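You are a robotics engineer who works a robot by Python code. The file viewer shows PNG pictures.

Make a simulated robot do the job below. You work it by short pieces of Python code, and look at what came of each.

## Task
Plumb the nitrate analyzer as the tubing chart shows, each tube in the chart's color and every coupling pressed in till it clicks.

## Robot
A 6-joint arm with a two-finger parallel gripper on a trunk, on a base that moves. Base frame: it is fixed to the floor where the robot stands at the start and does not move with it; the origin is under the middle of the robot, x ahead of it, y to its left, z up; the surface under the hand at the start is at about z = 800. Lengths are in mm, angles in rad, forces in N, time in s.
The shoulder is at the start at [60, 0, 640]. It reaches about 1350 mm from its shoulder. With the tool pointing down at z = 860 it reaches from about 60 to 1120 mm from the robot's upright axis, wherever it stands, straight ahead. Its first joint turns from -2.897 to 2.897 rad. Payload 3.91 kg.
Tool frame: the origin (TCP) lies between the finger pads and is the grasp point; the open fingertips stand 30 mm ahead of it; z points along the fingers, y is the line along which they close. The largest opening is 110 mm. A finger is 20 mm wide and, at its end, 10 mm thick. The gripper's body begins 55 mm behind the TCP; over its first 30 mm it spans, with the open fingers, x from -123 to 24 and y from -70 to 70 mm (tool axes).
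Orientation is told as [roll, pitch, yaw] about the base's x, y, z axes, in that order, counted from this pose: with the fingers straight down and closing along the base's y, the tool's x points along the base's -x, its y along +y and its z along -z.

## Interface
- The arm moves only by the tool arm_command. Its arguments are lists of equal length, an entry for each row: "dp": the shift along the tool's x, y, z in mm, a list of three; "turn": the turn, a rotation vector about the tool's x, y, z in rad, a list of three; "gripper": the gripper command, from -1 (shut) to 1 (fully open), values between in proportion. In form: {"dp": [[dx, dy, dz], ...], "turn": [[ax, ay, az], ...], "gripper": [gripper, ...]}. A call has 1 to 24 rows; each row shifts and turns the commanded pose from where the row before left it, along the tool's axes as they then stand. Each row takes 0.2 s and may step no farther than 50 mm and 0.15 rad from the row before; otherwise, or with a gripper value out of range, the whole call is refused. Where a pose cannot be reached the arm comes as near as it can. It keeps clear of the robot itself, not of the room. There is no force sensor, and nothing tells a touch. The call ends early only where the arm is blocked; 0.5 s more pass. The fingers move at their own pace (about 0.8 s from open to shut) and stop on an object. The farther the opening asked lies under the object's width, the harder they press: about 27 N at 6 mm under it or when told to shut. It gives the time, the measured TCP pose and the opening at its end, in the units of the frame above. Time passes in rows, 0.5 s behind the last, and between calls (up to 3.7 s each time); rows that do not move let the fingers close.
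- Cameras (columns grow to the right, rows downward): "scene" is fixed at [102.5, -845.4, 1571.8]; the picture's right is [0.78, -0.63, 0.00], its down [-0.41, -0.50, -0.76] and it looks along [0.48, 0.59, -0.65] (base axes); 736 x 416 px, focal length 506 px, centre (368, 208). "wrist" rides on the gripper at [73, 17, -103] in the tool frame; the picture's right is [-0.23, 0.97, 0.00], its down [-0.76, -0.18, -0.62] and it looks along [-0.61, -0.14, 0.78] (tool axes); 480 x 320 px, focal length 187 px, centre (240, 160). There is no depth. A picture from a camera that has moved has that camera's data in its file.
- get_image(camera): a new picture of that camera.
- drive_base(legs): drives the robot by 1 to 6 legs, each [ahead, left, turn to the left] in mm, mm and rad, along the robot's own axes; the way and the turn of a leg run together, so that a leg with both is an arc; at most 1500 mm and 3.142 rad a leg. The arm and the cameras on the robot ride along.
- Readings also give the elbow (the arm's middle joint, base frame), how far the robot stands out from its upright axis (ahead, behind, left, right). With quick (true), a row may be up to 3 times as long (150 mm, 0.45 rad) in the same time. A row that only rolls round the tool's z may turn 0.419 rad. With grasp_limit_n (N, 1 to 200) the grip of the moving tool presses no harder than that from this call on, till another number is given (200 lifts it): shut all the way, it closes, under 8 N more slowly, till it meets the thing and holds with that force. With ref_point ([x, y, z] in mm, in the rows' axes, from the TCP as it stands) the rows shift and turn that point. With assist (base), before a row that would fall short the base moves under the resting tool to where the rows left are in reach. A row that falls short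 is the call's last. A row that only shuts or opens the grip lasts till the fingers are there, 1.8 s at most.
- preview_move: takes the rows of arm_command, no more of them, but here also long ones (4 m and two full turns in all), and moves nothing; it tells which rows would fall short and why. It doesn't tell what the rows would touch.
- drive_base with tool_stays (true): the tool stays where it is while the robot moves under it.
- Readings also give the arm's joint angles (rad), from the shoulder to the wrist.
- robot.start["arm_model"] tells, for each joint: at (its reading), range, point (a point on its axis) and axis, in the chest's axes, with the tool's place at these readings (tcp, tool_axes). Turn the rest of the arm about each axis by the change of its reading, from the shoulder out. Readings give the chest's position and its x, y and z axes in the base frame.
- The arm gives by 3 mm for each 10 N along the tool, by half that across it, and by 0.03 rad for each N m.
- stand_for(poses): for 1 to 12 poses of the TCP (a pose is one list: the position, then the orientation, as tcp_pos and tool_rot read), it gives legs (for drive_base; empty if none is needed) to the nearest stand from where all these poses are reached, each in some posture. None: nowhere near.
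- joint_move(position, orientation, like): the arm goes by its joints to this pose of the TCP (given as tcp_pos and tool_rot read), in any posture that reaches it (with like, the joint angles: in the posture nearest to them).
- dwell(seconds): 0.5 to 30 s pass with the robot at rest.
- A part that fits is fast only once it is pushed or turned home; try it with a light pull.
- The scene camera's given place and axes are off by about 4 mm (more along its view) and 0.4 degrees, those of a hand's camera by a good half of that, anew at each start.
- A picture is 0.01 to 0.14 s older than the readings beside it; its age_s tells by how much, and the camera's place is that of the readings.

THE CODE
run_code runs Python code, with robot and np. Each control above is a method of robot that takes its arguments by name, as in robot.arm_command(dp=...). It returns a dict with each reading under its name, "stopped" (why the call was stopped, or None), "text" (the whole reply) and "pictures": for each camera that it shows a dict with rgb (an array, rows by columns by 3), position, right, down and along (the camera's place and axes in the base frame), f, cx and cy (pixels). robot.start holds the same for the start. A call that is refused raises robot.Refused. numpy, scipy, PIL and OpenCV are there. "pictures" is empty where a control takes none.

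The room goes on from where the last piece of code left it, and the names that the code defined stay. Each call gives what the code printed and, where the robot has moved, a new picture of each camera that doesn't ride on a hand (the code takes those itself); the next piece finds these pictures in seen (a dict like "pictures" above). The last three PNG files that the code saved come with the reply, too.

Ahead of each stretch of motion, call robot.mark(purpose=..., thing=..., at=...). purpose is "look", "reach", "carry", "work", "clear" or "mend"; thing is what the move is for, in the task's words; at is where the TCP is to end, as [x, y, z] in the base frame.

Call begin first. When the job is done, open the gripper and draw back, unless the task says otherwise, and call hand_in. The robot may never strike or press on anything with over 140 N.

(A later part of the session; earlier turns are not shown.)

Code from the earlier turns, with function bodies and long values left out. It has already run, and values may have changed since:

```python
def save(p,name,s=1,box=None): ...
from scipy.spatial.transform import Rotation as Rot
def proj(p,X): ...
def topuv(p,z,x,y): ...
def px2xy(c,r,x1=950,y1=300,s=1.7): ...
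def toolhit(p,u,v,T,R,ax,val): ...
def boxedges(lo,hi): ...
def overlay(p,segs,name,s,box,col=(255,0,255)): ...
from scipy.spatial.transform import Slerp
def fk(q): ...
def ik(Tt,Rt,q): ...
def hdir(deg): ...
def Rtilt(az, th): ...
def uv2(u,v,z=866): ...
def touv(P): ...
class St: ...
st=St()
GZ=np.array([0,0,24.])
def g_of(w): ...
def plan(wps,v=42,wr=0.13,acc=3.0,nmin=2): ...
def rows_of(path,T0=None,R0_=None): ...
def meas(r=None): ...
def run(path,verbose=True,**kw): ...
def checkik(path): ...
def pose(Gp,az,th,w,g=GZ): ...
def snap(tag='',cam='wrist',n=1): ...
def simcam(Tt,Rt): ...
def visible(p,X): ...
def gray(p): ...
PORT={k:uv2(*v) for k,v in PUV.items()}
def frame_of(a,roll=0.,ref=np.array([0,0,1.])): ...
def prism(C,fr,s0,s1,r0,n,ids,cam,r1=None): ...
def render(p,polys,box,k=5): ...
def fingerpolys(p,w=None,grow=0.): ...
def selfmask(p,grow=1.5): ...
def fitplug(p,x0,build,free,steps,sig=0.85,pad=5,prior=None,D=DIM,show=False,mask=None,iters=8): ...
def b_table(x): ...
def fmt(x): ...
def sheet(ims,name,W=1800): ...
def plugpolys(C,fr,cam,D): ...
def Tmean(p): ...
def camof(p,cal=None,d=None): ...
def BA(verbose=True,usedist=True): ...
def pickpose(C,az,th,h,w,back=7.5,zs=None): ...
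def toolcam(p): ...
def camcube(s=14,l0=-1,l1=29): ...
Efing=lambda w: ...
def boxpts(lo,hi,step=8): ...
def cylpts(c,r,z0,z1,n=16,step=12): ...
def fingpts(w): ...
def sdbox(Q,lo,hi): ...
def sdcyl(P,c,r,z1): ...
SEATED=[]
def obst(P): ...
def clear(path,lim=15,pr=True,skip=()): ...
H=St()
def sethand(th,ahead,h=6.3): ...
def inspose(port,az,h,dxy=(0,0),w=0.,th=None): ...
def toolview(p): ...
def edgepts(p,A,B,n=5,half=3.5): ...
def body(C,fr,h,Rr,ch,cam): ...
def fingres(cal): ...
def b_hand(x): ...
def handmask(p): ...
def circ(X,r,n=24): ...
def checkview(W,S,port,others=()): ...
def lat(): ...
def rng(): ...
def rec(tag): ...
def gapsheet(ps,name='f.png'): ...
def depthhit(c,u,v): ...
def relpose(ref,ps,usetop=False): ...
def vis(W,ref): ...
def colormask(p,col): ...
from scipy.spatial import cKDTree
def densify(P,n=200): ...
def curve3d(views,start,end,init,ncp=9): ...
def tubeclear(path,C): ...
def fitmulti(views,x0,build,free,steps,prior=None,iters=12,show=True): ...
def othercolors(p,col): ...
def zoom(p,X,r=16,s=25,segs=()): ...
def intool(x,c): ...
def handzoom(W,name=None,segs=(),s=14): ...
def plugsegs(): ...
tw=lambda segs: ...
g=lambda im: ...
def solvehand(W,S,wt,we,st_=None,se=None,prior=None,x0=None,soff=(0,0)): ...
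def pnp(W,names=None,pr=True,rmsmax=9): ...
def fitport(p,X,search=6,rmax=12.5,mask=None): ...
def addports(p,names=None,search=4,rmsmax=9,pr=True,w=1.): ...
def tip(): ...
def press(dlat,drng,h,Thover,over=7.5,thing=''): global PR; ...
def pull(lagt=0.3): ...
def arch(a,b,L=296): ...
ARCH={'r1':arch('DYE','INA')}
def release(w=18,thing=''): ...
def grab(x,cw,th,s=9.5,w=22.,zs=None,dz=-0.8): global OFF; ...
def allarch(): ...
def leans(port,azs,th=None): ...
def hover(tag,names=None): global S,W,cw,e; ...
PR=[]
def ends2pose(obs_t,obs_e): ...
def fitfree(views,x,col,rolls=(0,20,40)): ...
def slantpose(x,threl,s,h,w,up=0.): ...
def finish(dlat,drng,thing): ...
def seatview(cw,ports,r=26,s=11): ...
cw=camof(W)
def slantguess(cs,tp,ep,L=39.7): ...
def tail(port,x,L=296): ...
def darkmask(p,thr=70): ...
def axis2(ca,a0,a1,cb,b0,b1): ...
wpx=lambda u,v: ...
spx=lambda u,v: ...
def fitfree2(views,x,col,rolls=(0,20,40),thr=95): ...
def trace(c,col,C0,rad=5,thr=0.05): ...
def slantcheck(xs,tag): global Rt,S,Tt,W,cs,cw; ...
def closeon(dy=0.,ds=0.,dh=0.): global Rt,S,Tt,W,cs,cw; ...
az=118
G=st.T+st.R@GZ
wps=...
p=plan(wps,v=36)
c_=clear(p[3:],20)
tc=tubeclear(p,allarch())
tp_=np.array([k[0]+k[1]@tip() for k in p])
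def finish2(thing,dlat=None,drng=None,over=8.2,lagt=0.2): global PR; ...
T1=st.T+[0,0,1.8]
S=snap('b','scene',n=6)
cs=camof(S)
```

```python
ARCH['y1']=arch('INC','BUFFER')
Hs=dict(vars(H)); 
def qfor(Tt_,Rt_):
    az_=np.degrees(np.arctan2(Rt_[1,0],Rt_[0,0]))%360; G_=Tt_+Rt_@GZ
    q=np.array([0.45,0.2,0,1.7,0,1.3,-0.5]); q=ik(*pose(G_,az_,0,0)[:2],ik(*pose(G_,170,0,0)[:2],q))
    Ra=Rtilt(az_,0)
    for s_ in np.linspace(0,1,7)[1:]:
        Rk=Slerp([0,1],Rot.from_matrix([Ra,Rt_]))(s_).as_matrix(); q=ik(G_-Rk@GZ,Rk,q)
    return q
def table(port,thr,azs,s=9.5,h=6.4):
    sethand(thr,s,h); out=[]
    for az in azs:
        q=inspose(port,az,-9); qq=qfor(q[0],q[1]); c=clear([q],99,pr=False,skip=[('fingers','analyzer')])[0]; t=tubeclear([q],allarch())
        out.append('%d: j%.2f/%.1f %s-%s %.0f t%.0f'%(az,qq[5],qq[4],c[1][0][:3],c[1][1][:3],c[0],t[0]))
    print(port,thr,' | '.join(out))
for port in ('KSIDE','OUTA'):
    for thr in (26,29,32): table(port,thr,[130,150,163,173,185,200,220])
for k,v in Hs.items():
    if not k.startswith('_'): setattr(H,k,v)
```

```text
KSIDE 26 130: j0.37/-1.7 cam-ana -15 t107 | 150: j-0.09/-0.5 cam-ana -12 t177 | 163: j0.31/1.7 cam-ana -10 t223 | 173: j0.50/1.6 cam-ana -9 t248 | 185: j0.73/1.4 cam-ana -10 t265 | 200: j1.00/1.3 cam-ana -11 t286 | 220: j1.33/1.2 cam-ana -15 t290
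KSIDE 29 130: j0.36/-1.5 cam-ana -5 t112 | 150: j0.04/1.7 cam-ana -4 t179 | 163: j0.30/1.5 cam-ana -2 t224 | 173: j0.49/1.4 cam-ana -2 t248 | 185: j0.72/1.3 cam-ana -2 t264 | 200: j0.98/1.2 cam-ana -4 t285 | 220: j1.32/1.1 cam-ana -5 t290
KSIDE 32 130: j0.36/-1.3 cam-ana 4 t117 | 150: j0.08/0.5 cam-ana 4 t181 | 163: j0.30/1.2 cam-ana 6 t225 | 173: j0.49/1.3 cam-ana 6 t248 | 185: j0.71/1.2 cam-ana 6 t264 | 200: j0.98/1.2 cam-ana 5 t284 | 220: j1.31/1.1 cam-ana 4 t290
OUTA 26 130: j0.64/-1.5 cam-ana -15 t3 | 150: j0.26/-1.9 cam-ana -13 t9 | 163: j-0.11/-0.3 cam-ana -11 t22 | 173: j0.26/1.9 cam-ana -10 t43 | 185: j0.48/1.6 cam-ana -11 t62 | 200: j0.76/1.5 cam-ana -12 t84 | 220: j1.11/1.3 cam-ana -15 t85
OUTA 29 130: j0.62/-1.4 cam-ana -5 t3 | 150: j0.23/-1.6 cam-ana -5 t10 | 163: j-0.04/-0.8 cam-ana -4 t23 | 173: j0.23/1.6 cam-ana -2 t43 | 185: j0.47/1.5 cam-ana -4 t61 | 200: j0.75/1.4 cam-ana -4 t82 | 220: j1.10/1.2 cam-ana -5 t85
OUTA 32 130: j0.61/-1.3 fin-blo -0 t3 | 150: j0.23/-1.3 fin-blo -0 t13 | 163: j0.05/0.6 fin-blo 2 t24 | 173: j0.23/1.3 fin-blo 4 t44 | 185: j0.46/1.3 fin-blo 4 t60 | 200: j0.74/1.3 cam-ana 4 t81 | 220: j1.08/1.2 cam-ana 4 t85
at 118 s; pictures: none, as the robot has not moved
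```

```python
SE0=list(SEATED); AR0=dict(ARCH); SEATED.append('BUFFER')
seq=[('KSIDE',32,'OUTA',36),('VIN',32,'OUTB',34),('VOUT',32,'CIN',25),('KIN',32,'COUT',25),('KOUT',32,'DIN',25),('WIN',32,'DOUT',25),('CSIDE',28,'OUTC',25)]
for a_,ta,b_,tb in seq:
    table(a_,ta,[135,150,175,190,205,220,235],s=10.5); SEATED.append(a_)
    table(b_,tb,[115,125,135,150,175,185,200],s=10.5); SEATED.append(b_); ARCH[a_]=arch(a_,b_); print('apex',ARCH[a_][:,2].max().round())
SEATED[:]=SE0; ARCH.clear(); ARCH.update(AR0)
for k,v in Hs.items():
    if not k.startswith('_'): setattr(H,k,v)
for nm,P_ in dict(G2l=(661,73),G2r=(632,-255),G1l=(626,-132),G1r=(588,-462),G3r=(549,-12),Kl=(538.6,-126),Kr=(525,-455.6),R2l=(481,50),R2r=(437,-277),Y2l=(504,-353),B2l=(437,-350),B2r=(499,-675)).items(): print(nm,touv(np.array([*P_,800.])).round(),end='; ')
```

```text
KSIDE 32 135: j0.26/-1.2 cam-ana 5 t132 | 150: j0.08/0.5 cam-ana 5 t181 | 175: j0.53/1.3 cam-ana 7 t252 | 190: j0.80/1.2 cam-ana 6 t270 | 205: j1.06/1.1 cam-ana 5 t289 | 220: j1.31/1.1 cam-ana 5 t290 | 235: j1.54/1.0 cam-ana 5 t293
OUTA 36 115: j0.88/-1.1 fin-blo 1 t1 | 125: j0.70/-1.1 fin-blo 0 t1 | 135: j0.53/-1.1 cam-plu -8 t0 | 150: j0.27/-0.9 fin-blo 0 t13 | 175: j0.30/1.0 fin-blo 4 t48 | 185: j0.47/1.1 fin-blo 5 t59 | 200: j0.74/1.1 fin-blo 6 t78
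apex 974.0
VIN 32 135: j0.42/-1.3 cam-blo -4 t20 | 150: j0.13/-1.1 cam-ana 5 t28 | 175: j0.37/1.3 cam-ana 7 t28 | 190: j0.65/1.3 cam-ana 6 t24 | 205: j0.92/1.2 cam-ana 5 t18 | 220: j1.17/1.1 cam-ana 5 t13 | 235: j1.40/1.0 cam-ana 5 t2
OUTB 34 115: j0.87/-1.2 fin-blo 1 t3 | 125: j0.69/-1.2 fin-blo 1 t2 | 135: j0.51/-1.2 fin-blo 1 t2 | 150: j0.23/-1.1 fin-blo 1 t13 | 175: j0.30/1.2 fin-blo 5 t48 | 185: j0.49/1.2 fin-blo 5 t51 | 200: j0.76/1.2 fin-blo 6 t47
apex 1022.0
VOUT 32 135: j0.35/-1.3 cam-ana 5 t16 | 150: j0.07/-0.7 cam-ana 5 t21 | 175: j0.45/1.3 cam-ana 7 t27 | 190: j0.72/1.2 cam-ana 6 t28 | 205: j0.99/1.2 cam-ana 5 t28 | 220: j1.23/1.1 cam-ana 5 t17 | 235: j1.47/1.0 cam-ana 5 t9
CIN 25 115: j0.72/-1.5 cam-ana -1 t58 | 125: j0.53/-1.7 cam-ana 22 t70 | 135: j0.34/-1.9 bod-ana 27 t84 | 150: j-0.14/-0.0 bod-ana 27 t101 | 175: j0.54/1.7 bod-ana 41 t107 | 185: j0.73/1.5 bod-ana 33 t109 | 200: j0.99/1.4 bod-ana 27 t111
apex 1018.0
KIN 32 135: j0.21/-1.1 cam-plu -4 t1 | 150: j0.13/0.8 cam-ana 5 t30 | 175: j0.59/1.2 cam-ana 7 t37 | 190: j0.86/1.2 cam-ana 6 t39 | 205: j1.12/1.1 cam-ana 5 t39 | 220: j1.37/1.0 cam-ana 5 t41 | 235: j1.60/1.0 cam-ana 5 t44
COUT 25 115: j0.65/-1.6 cam-ana -1 t6 | 125: j0.46/-1.7 fin-plu 7 t14 | 135: j0.27/-2.0 fin-plu 13 t22 | 150: j0.16/2.6 fin-plu 21 t30 | 175: j0.61/1.6 fin-plu 28 t37 | 185: j0.79/1.5 fin-plu 29 t39 | 200: j1.05/1.3 bod-ana 27 t39
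apex 1009.0
KOUT 32 135: j0.17/-0.9 cam-plu -4 t2 | 150: j0.19/1.0 cam-ana 5 t24 | 175: j0.65/1.2 cam-ana 7 t35 | 190: j0.92/1.2 cam-ana 6 t39 | 205: j1.17/1.1 cam-ana 5 t39 | 220: j1.43/1.0 cam-ana 5 t41 | 235: j1.67/1.0 cam-ana 8 t44
DIN 25 115: j0.55/-1.6 cam-ana -1 t9 | 125: j0.36/-1.8 fin-plu 17 t15 | 135: j0.19/-2.3 fin-plu 25 t24 | 150: j0.22/2.2 bod-ana 27 t39 | 175: j0.68/1.5 bod-ana 41 t52 | 185: j0.86/1.4 bod-ana 33 t54 | 200: j1.12/1.3 bod-ana 27 t54
apex 1012.0
WIN 32 135: j0.14/-0.4 cam-plu -1 t2 | 150: j0.27/1.0 cam-ana 5 t28 | 175: j0.72/1.2 cam-ana 7 t52 | 190: j0.99/1.1 cam-ana 6 t59 | 205: j1.25/1.1 cam-ana 11 t59 | 220: j1.51/1.0 cam-ana 34 t61 | 235: j1.77/1.0 bod-ana 38 t64
DOUT 25 115: j0.48/-1.7 cam-ana -1 t8 | 125: j0.29/-1.9 fin-plu 10 t16 | 135: j0.13/-2.7 fin-plu 17 t24 | 150: j0.27/1.9 fin-plu 25 t34 | 175: j0.74/1.5 fin-plu 33 t42 | 185: j0.92/1.4 bod-ana 33 t44 | 200: j1.18/1.3 bod-ana 27 t44
apex 1009.0
CSIDE 28 135: j0.40/-1.6 bod-blo 25 t39 | 150: j0.11/-2.3 fin-plu 28 t38 | 175: j0.45/1.6 fin-plu 26 t35 | 190: j0.73/1.4 fin-plu 22 t31 | 205: j1.00/1.3 fin-plu 16 t25 | 220: j1.24/1.2 fin-plu 7 t16 | 235: j1.46/1.1 fin-plu -5 t2
OUTC 25 115: j0.91/-1.4 bod-plu -5 t2 | 125: j0.73/-1.5 fin-blo -0 t11 | 135: j0.54/-1.7 fin-blo -1 t24 | 150: j0.26/-2.1 fin-blo -0 t46 | 175: j0.36/1.9 fin-blo 5 t53 | 185: j0.56/1.7 fin-blo 5 t51 | 200: j0.84/1.5 fin-blo 6 t47
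apex 1027.0
G2l [-54. -36.]; G2r [275. -25.]; G1l [154. -46.]; G1r [486. -44.]; G3r [  44. -137.]; Kl [ 158. -133.]; Kr [ 487. -107.]; R2l [ -10. -211.]; R2r [ 320. -216.]; Y2l [ 387. -141.]; B2l [ 393. -207.]; B2r [ 708. -107.];
at 118 s; pictures: none, as the robot has not moved
```

```python
back=release(20,'yellow coupling in REAGENTS BUFFER')
p=plan([(back[0]+[0,0,8],back[1],22)],v=24); run(p)
W=snap('BUF after',n=4); cw=camof(W); seatview(cw,['BUFFER','CARRIER','INB','INA'],26,11); save(W,'w.png',3)
```

```text
w 19.5
t 120.4 rows 4 tcp [761.7  -4.2 907.2] err [-0.8  0.7  0.8] rot err [-0.002  0.003  0.003] w 21.6 
box (213, 73, 265, 125) 11
box (261, 63, 313, 115) 11
box (178, 83, 230, 135) 11
box (215, 75, 267, 127) 11
at 120 s; pictures: scene, f.png, w.png
```

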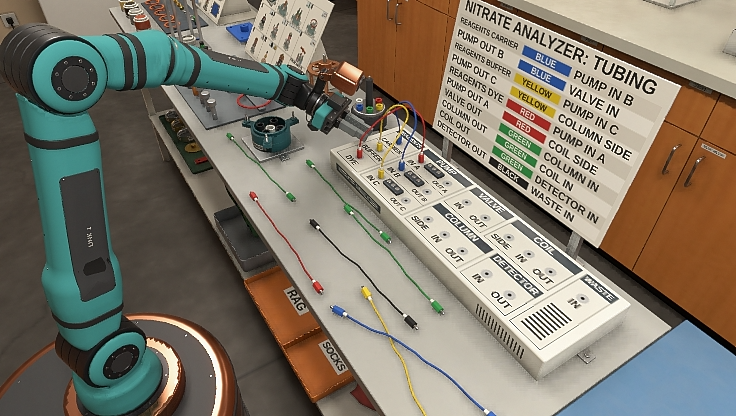

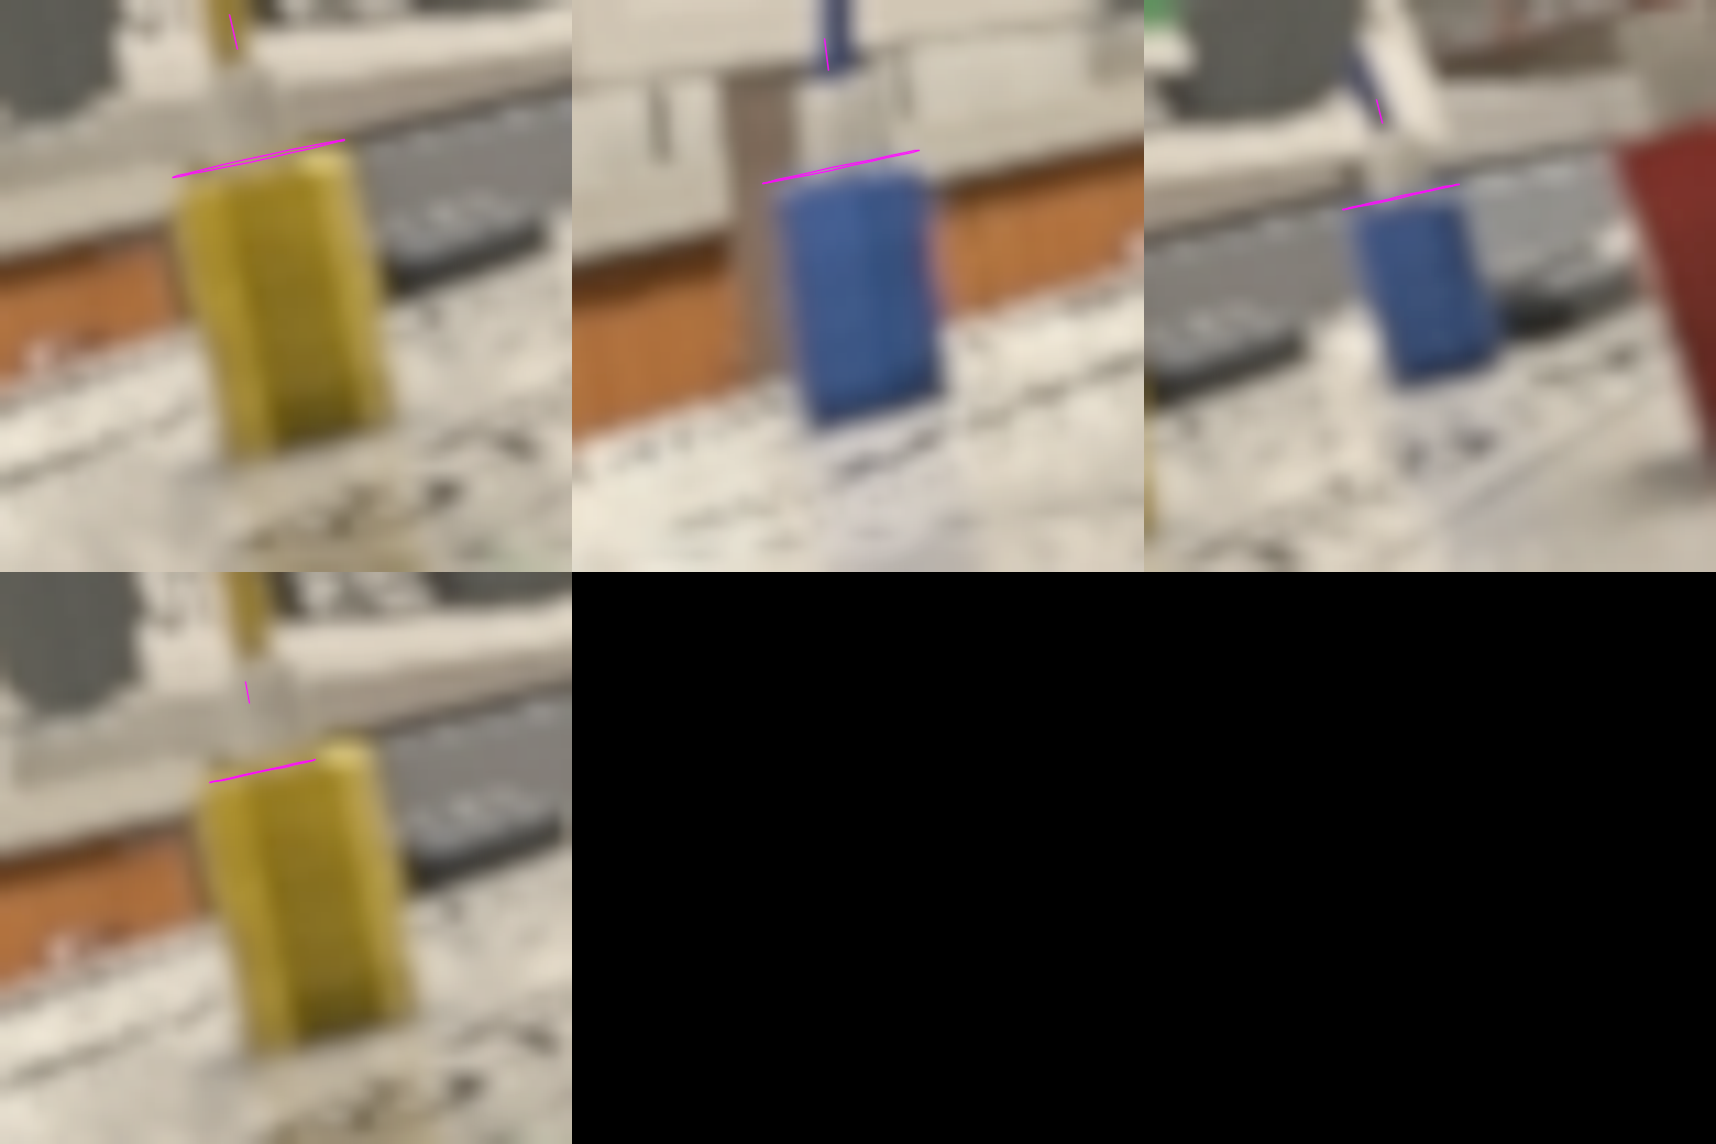

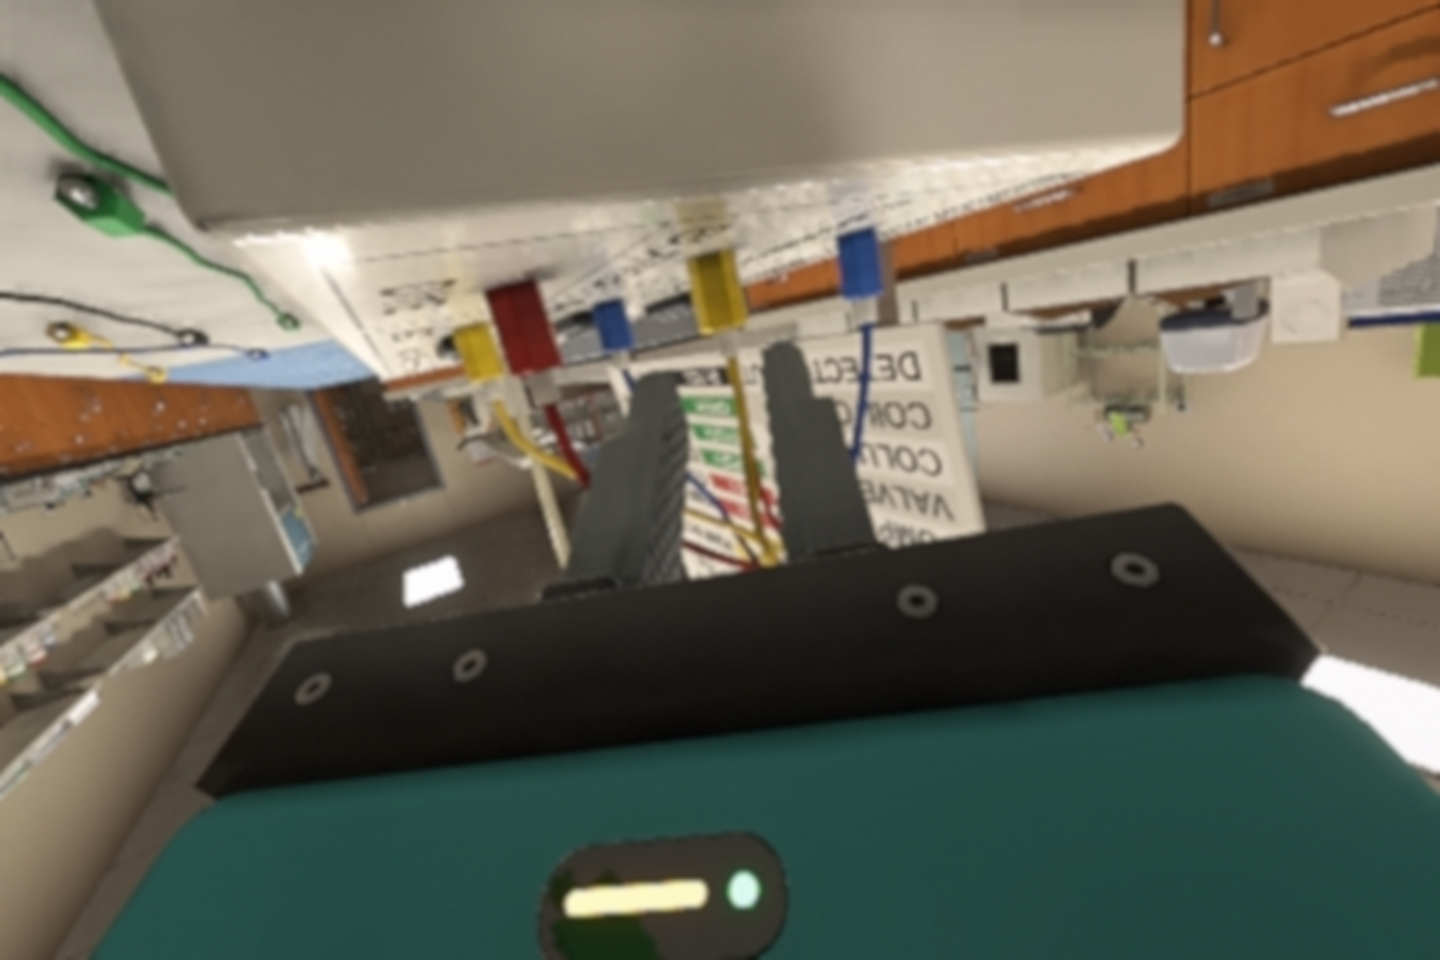

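```python
def scenefit(x_,y_,az_,col):
    S=snap('loose','scene',n=6); cs=camof(S); x=fitmulti([(cs,.4,3,othercolors(cs,col),1)],dict(x=x_,y=y_,z=806.2,az=az_),b_table,['x','y','az'],[.3,.3,1.5]); print('scene',fmt(x)); return x
def wristfit(x,col,tag):
    global W,cw
    W=snap(tag,n=4); cw=camof(W); y_=fitmulti([(cw,.85,4,selfmask(cw)|othercolors(cw,col),1)],dict(x=x['x'],y=x['y'],z=806.2,az=x['az']),b_table,['x','y','az'],[.3,.3,1.5]); print('wrist',fmt(y_))
    sheet([y_['img'][0],overlay(cw,[],None,4,(150,20,350,200))],'f.png'); return y_
x=scenefit(437,-277,262,'red'); C=np.array([x['x'],x['y']]); az=x['az']; OFF=np.array([-1.4,1.2,1.2])
wps=[pose(uv2(-12,62,925),121,-58,24),pose(uv2(15,-65,945),142,-28,24),pose(uv2(170,-175,925),205,8,24),pickpose(C,az-10,27,62,24,32),pickpose(C,az,32,30,24,11)]
p=plan(wps,v=44,wr=0.135); checkik(p); c_=clear(p,25); tc=[tubeclear([k],allarch())[0] for k in p[:10]]; print(tc)
if min(tc)>8 and all(c[0]>10 for c in c_):
    robot.mark(purpose='reach',thing='second red tube, first coupling',at=pickpose(C,az,32,-0.8,22,10)[0].round().tolist()); run(p); x=wristfit(x,'red','R2r')
```

```text
scene {'x': 439.4, 'y': -282.01, 'z': 806.2, 'az': 263.59, 'rms': [24.98], 'sd': [0.14, 0.21, 0.63]}
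rows 26 max joint step 0.21 min j5 1.01 ok [ 0.38 -0.23  2.24 -0.63  1.06 -1.54]
clear [(19.0, ('fingers', 'plugs'), 0)]
[26.5, 38.9, 47.9, 53.0, 67.0, 84.8, 104.5, 105.7, 103.6, 101.4]
t 123.4 rows 13 tcp [529.1 -66.1 961.8] err [-4.  -0.7  1.5] rot err [ 0.006 -0.003  0.005] w 23.3 
t 126.7 rows 13 tcp [ 439.7 -262.8  861.2] err [-3.2  2.1  1.7] rot err [ 0.002  0.001 -0.   ] w 23.3 
wrist {'x': 439.96, 'y': -281.6, 'z': 806.2, 'az': 263.02, 'rms': [13.34], 'sd': [0.07, 0.08, 0.38]}
at 127 s; pictures: scene, f.png
```

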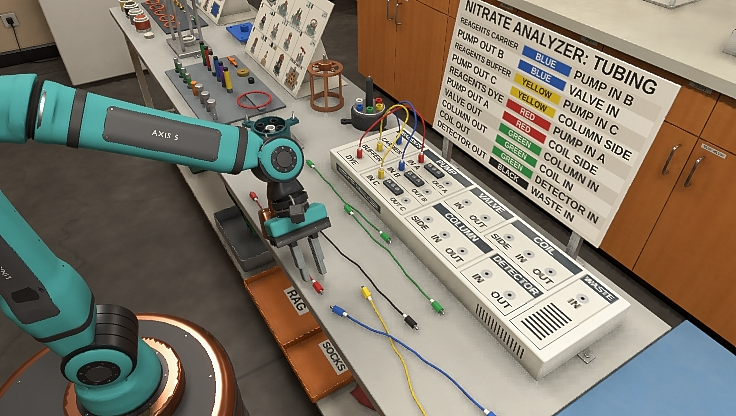

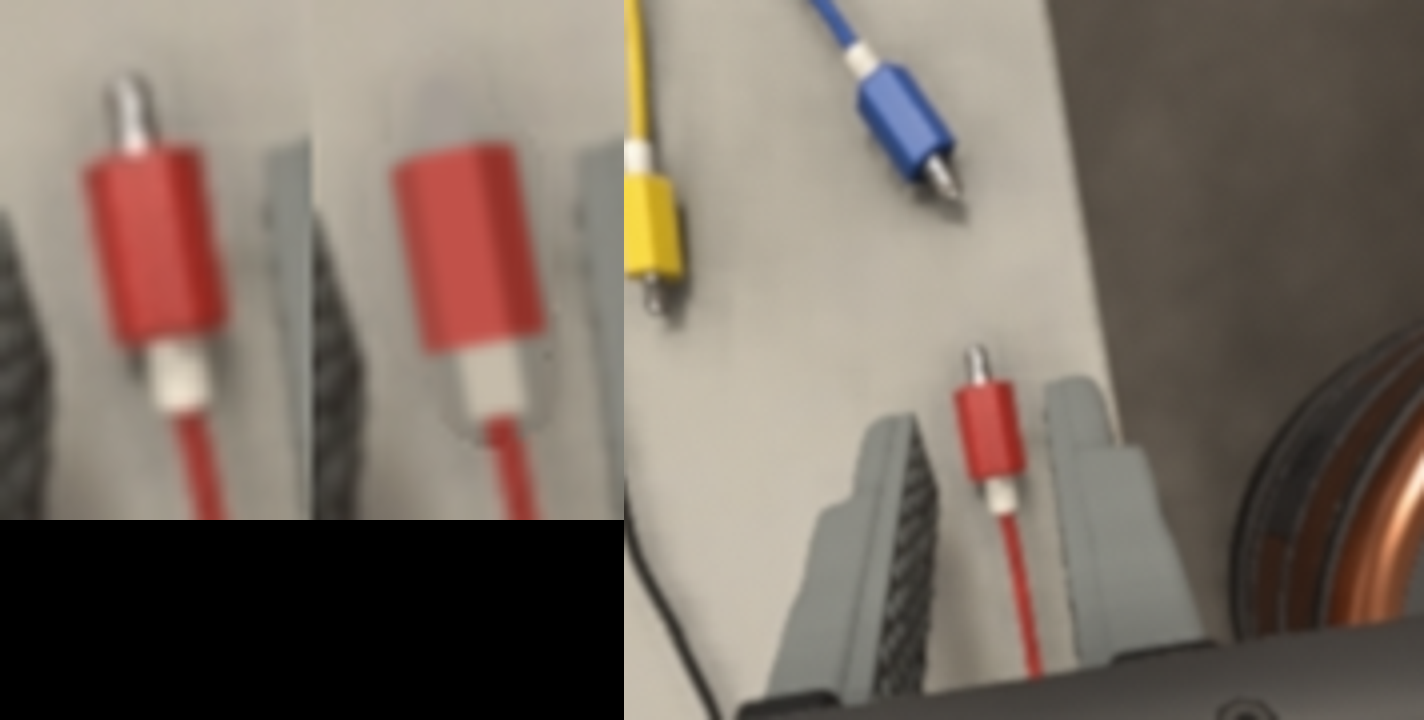

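```python
W=grab(x,cw,32,s=11.5,w=22.)
```

```text
clear [(4.9, ('copper', 'table'), 0)]
P1 [ 441.774 -270.627  799.005] lag [-2.   1.6  1.4]
width 13.7 P1 [ 441.348 -270.281  798.73 ]
at 129 s; pictures: scene, f.png
```

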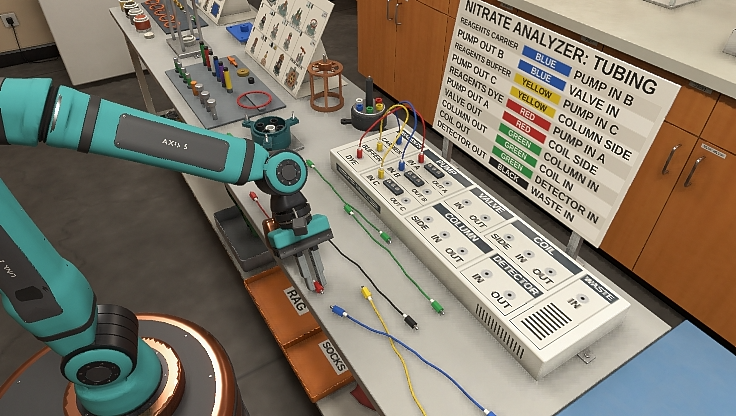

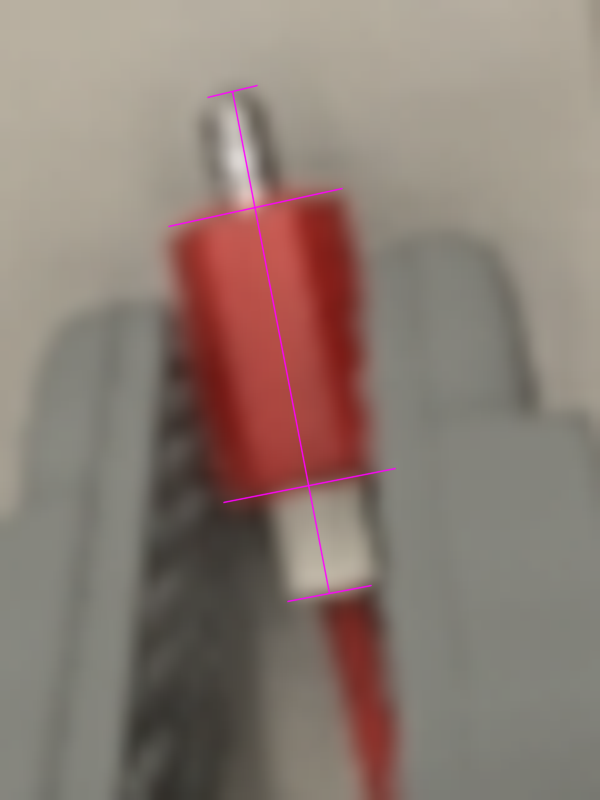

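```python
sethand(32,11.4,7.0); H.y=.6; H.port='KSIDE'; OFF=np.array([-2.2,1.5,0.5]); az=208
G=st.T+st.R@GZ
wps=[pose(G+[6,0,48],258,22,0),pose(uv2(385,-90,925),235,-18,0),pose(uv2(440,85,930),213,-50,0),inspose('KSIDE',az,24),inspose('KSIDE',az,10)]
p=plan(wps,v=36); checkik(p); c_=clear(p[3:],24); tc=tubeclear(p,allarch()); print(tc)
if tc[0]>12 and all(c[0]>8 for c in c_):
    robot.mark(purpose='carry',thing='red tube to COIL SIDE',at=p[-1][0].round().tolist()); run(p); hover('KSIDE')
```

```text
rows 18 max joint step 0.13 min j5 1.03 ok [ 0.78  0.37  1.57  1.11  1.12 -1.75]
clear []
(175.4, 'copper', 5)
t 133.7 rows 18 tcp [ 772.3 -467.2  907.3] err [-0.8  0.8 -1. ] rot err [-0.003  0.     0.001] w 13.7 
pnp ['VIN', 'VOUT', 'KSIDE', 'KIN', 'KOUT'] [-0.8 -0.3  0.6  2.1  0.   2.2] res [ 0.11  0.03  0.2  -0.02 -0.42  0.17  0.03 -0.03  0.   -0.05]
lat -0.38 rng -0.23 z 10.03 off [-2.2  1.   0.5]
tip-port [-0.03 -0.44 10.03] axis [-0. -0. -1.]
at 134 s; pictures: scene, f.png
```

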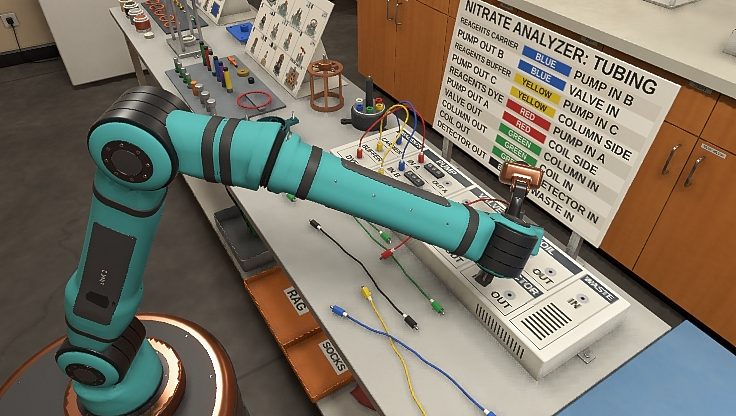

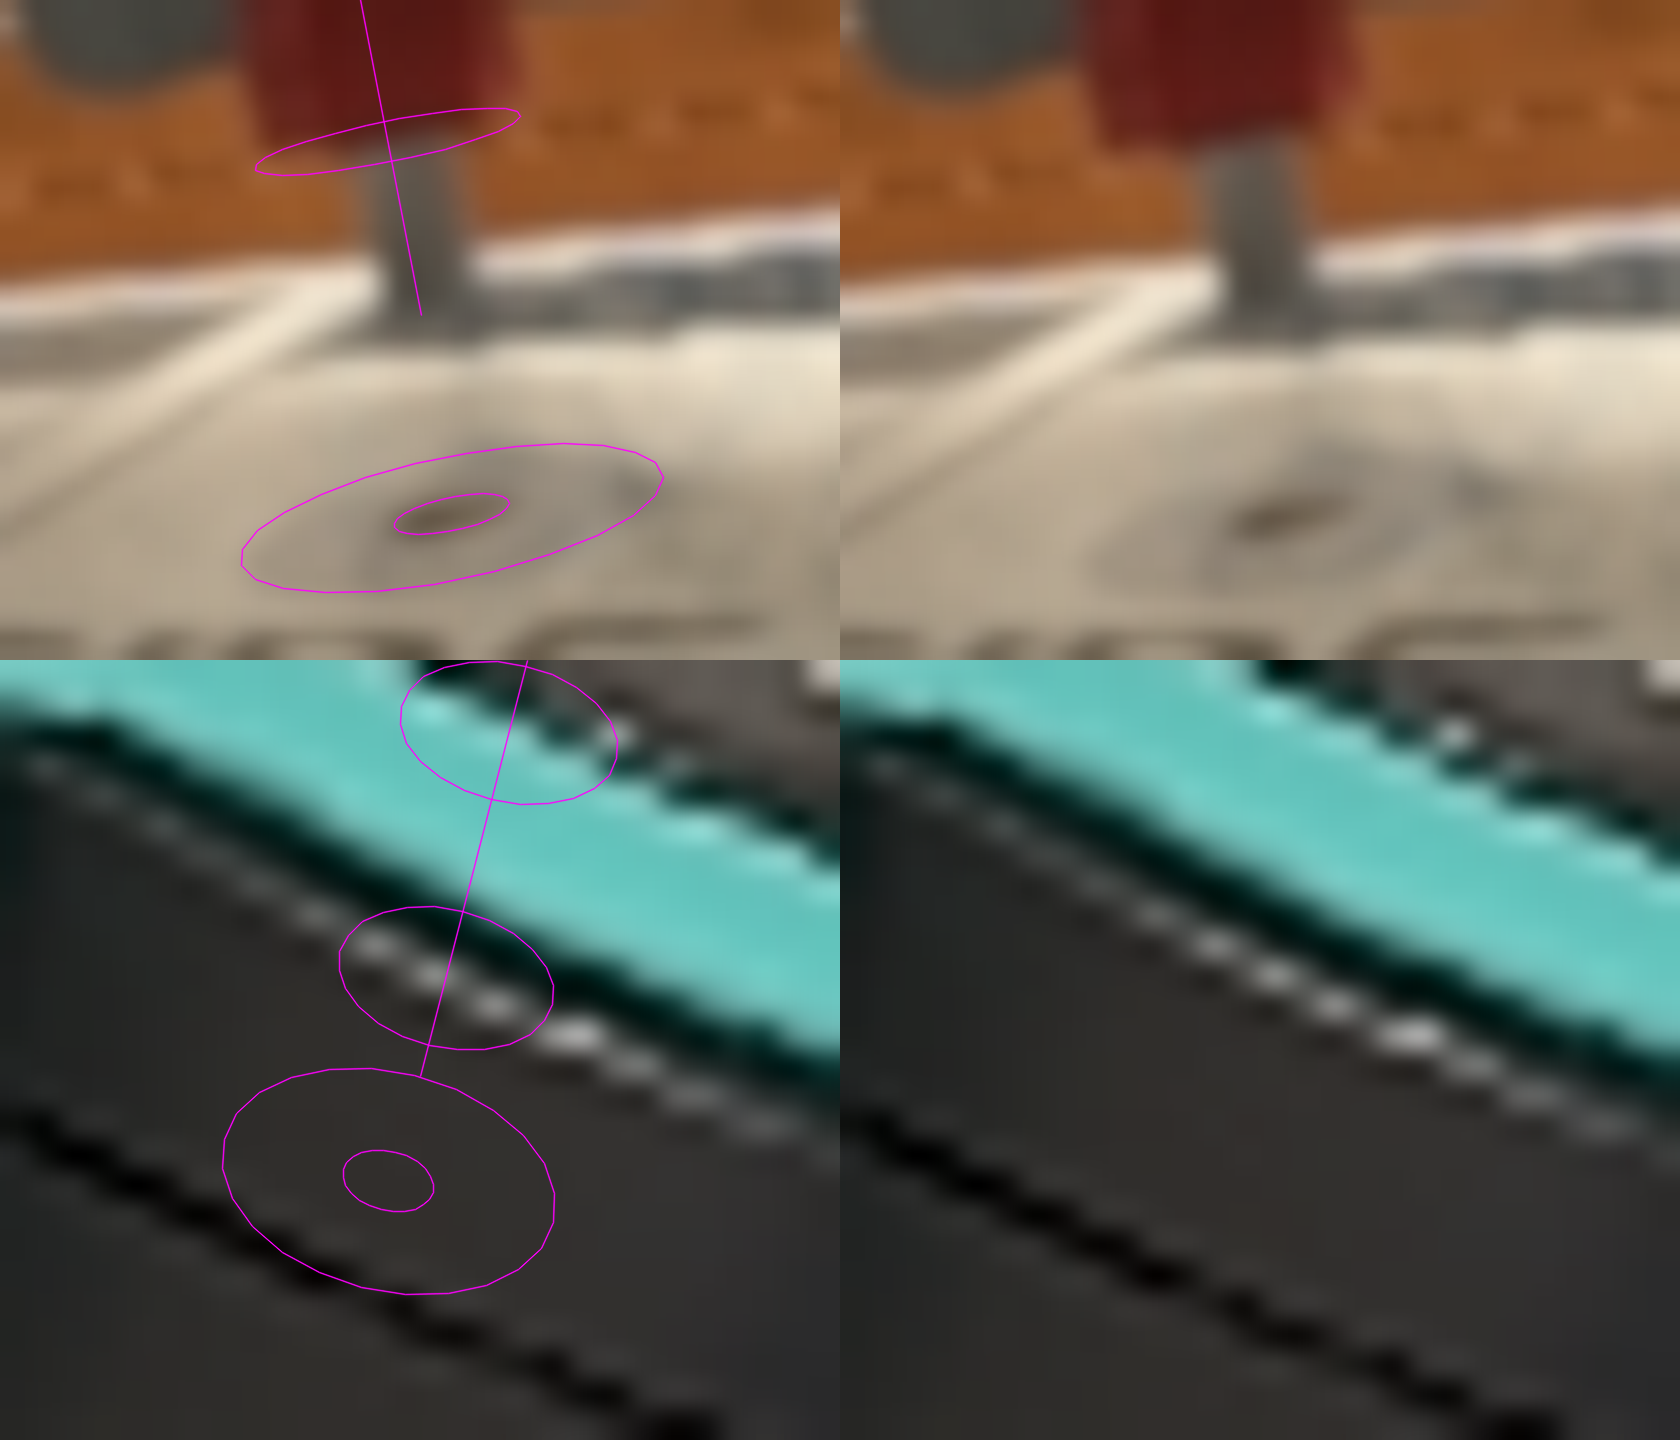

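```python
def lightpull(offz):
    # aim so that about 1 mm of the arm's give is taken up beyond its own sag
    return pull(float(np.clip(0.9-offz,0.0,2.0)))
H.y=0.75
finish2('red coupling in COIL SIDE',lagt=0.4)
```

```text
e lat -0.23 rng -0.23 h 10.03 -> 0.23 0.23 az -152.0
press cmd z 881.7 lag 7.34 lat 2.28 rng -1.24 pitch -0.0217 tip [ 0.83  0.7  -9.22] w 13.7
pull cmd z 889.3 lag 0.06 lat 2.51 rng -0.95 pitch -0.0037 tip [ 0.25  0.95 -9.34] w 13.7
at 136 s; pictures: scene, f.png
```

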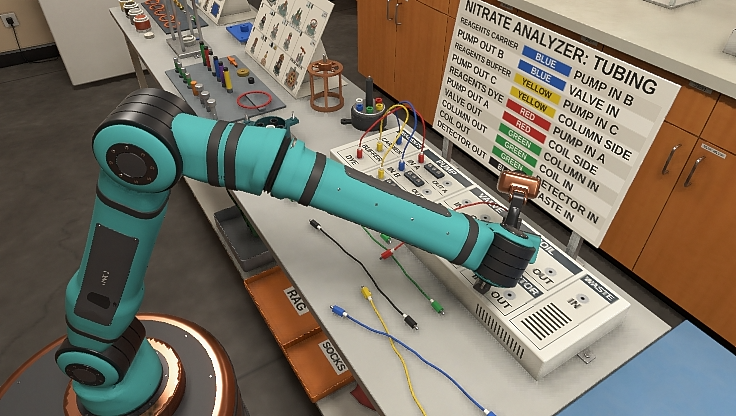

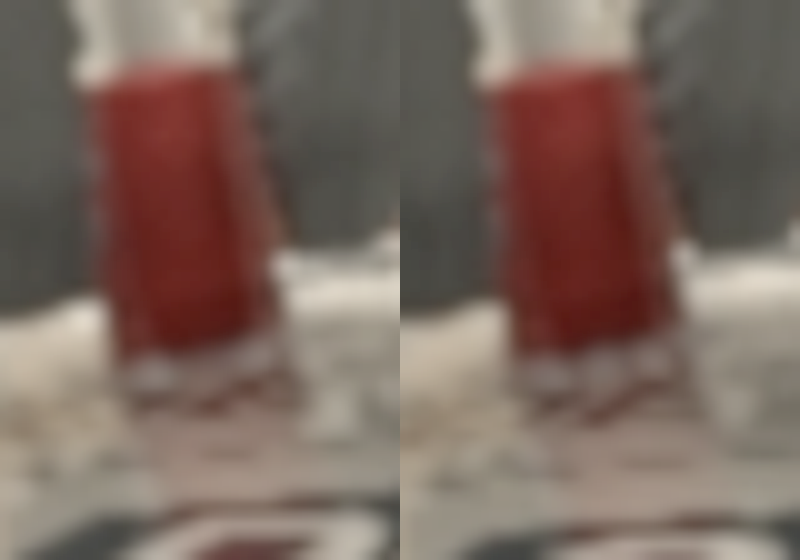

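```python
S=snap('R2l','scene',n=6); cs=camof(S); W=snap('R2l',n=4)
save(S,'s.png',12,(360,180,510,290)); save(W,'w.png',3)
```

```text
at 136 s; pictures: s.png, w.png
```

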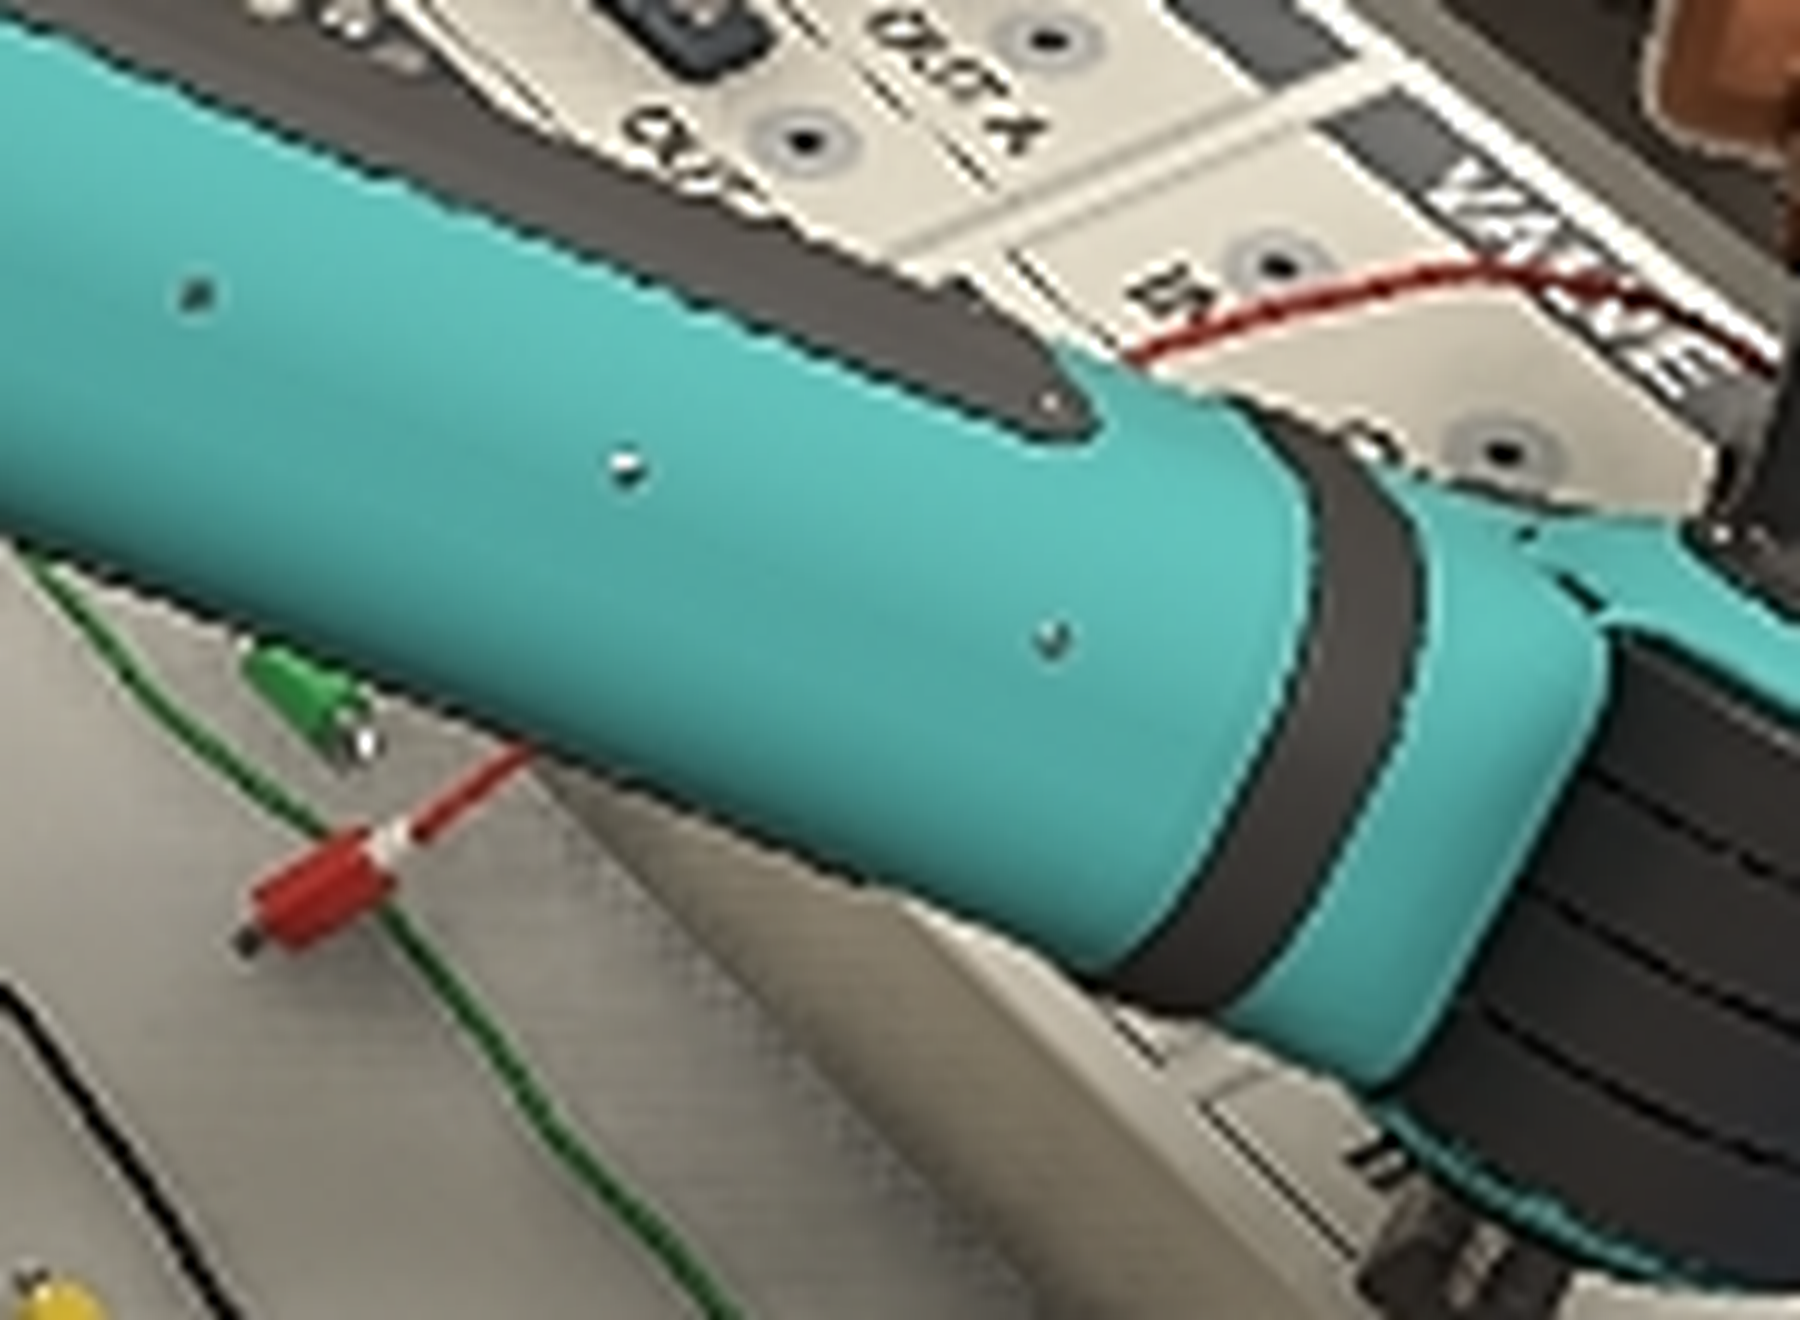

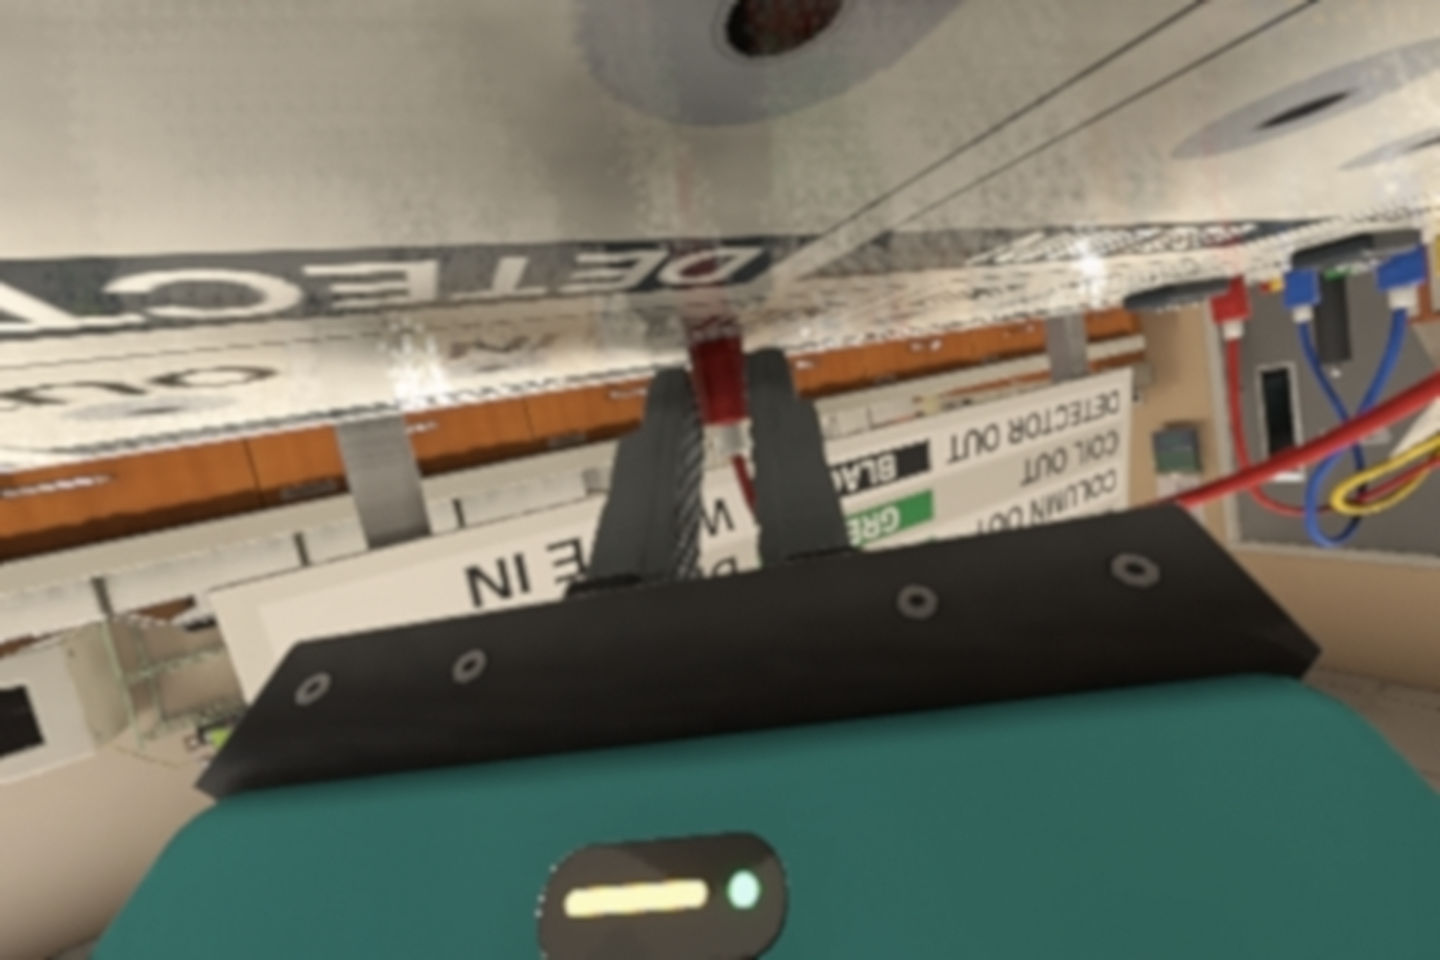

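```python
x0=slantguess(cs,(360+238/12,180+948/12),(360+408/12,180+830/12)); print(fmt(x0),touv(np.array([x0['x'],x0['y'],0])))
TL=densify(tail('KSIDE',x0),200); print(TL[::20].round())
overlay(cs,list(zip(TL[:-1],TL[1:])),'s.png',8,(360,180,530,290))
back=(st.T+[0,0,-.7]-st.R[:,2]*35,st.R,20)
C0=np.array([x0['x'],x0['y'],0]); X=np.array([x0['x'],x0['y'],x0['z']])
for azv,side,ah,th_ in [(175,-100,25,-22),(180,-95,30,-25),(170,-90,30,-20)]:
    Gv=C0+hdir(x0['az']-90)*side+hdir(x0['az'])*ah+[0,0,885]
    q=pose(Gv,azv,th_,28); c=simcam(q[0],q[1]); print(Gv.round(),touv(Gv).round(),proj(c,X).round(),visible(c,X),np.linalg.norm(c['position']-X).round())
    p=plan([back,pose(uv2(470,40,925),196,-45,26),q],v=42); checkik(p); clear(p[1:],20); print(tubeclear(p[3:],TL))
```

```text
{'x': 597.43, 'y': -304.64, 'z': 816.26, 'az': 144.18, 'el': -43.89, 'roll': 0.0} [328.332 -53.551]
[[ 792. -455.  891.]
 [ 787. -451.  920.]
 [ 770. -437.  938.]
 [ 747. -418.  938.]
 [ 724. -401.  930.]
 [ 703. -384.  917.]
 [ 683. -368.  903.]
 [ 663. -353.  886.]
 [ 644. -339.  868.]
 [ 626. -325.  849.]]
[ 519. -371.  885.] [ 404. -124.] [305. 113.] True 253.0
rows 11 max joint step 0.15 min j5 0.95 ok [ 0.77 -0.1   2.    0.3   0.95 -0.82]
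clear []
(41.3, 'fingers', 0)
[ 518. -364.  885.] [ 397. -126.] [293. 115.] True 256.0
rows 11 max joint step 0.12 min j5 0.94 ok [ 0.79 -0.11  2.02  0.38  0.94 -0.97]
clear []
(41.4, 'fingers', 0)
[ 520. -360.  885.] [ 393. -123.] [301. 113.] True 247.0
rows 11 max joint step 0.17 min j5 0.94 ok [ 0.74 -0.1   2.01  0.22  0.95 -0.66]
clear []
(43.2, 'fingers', 0)
at 136 s; pictures: s.png
```

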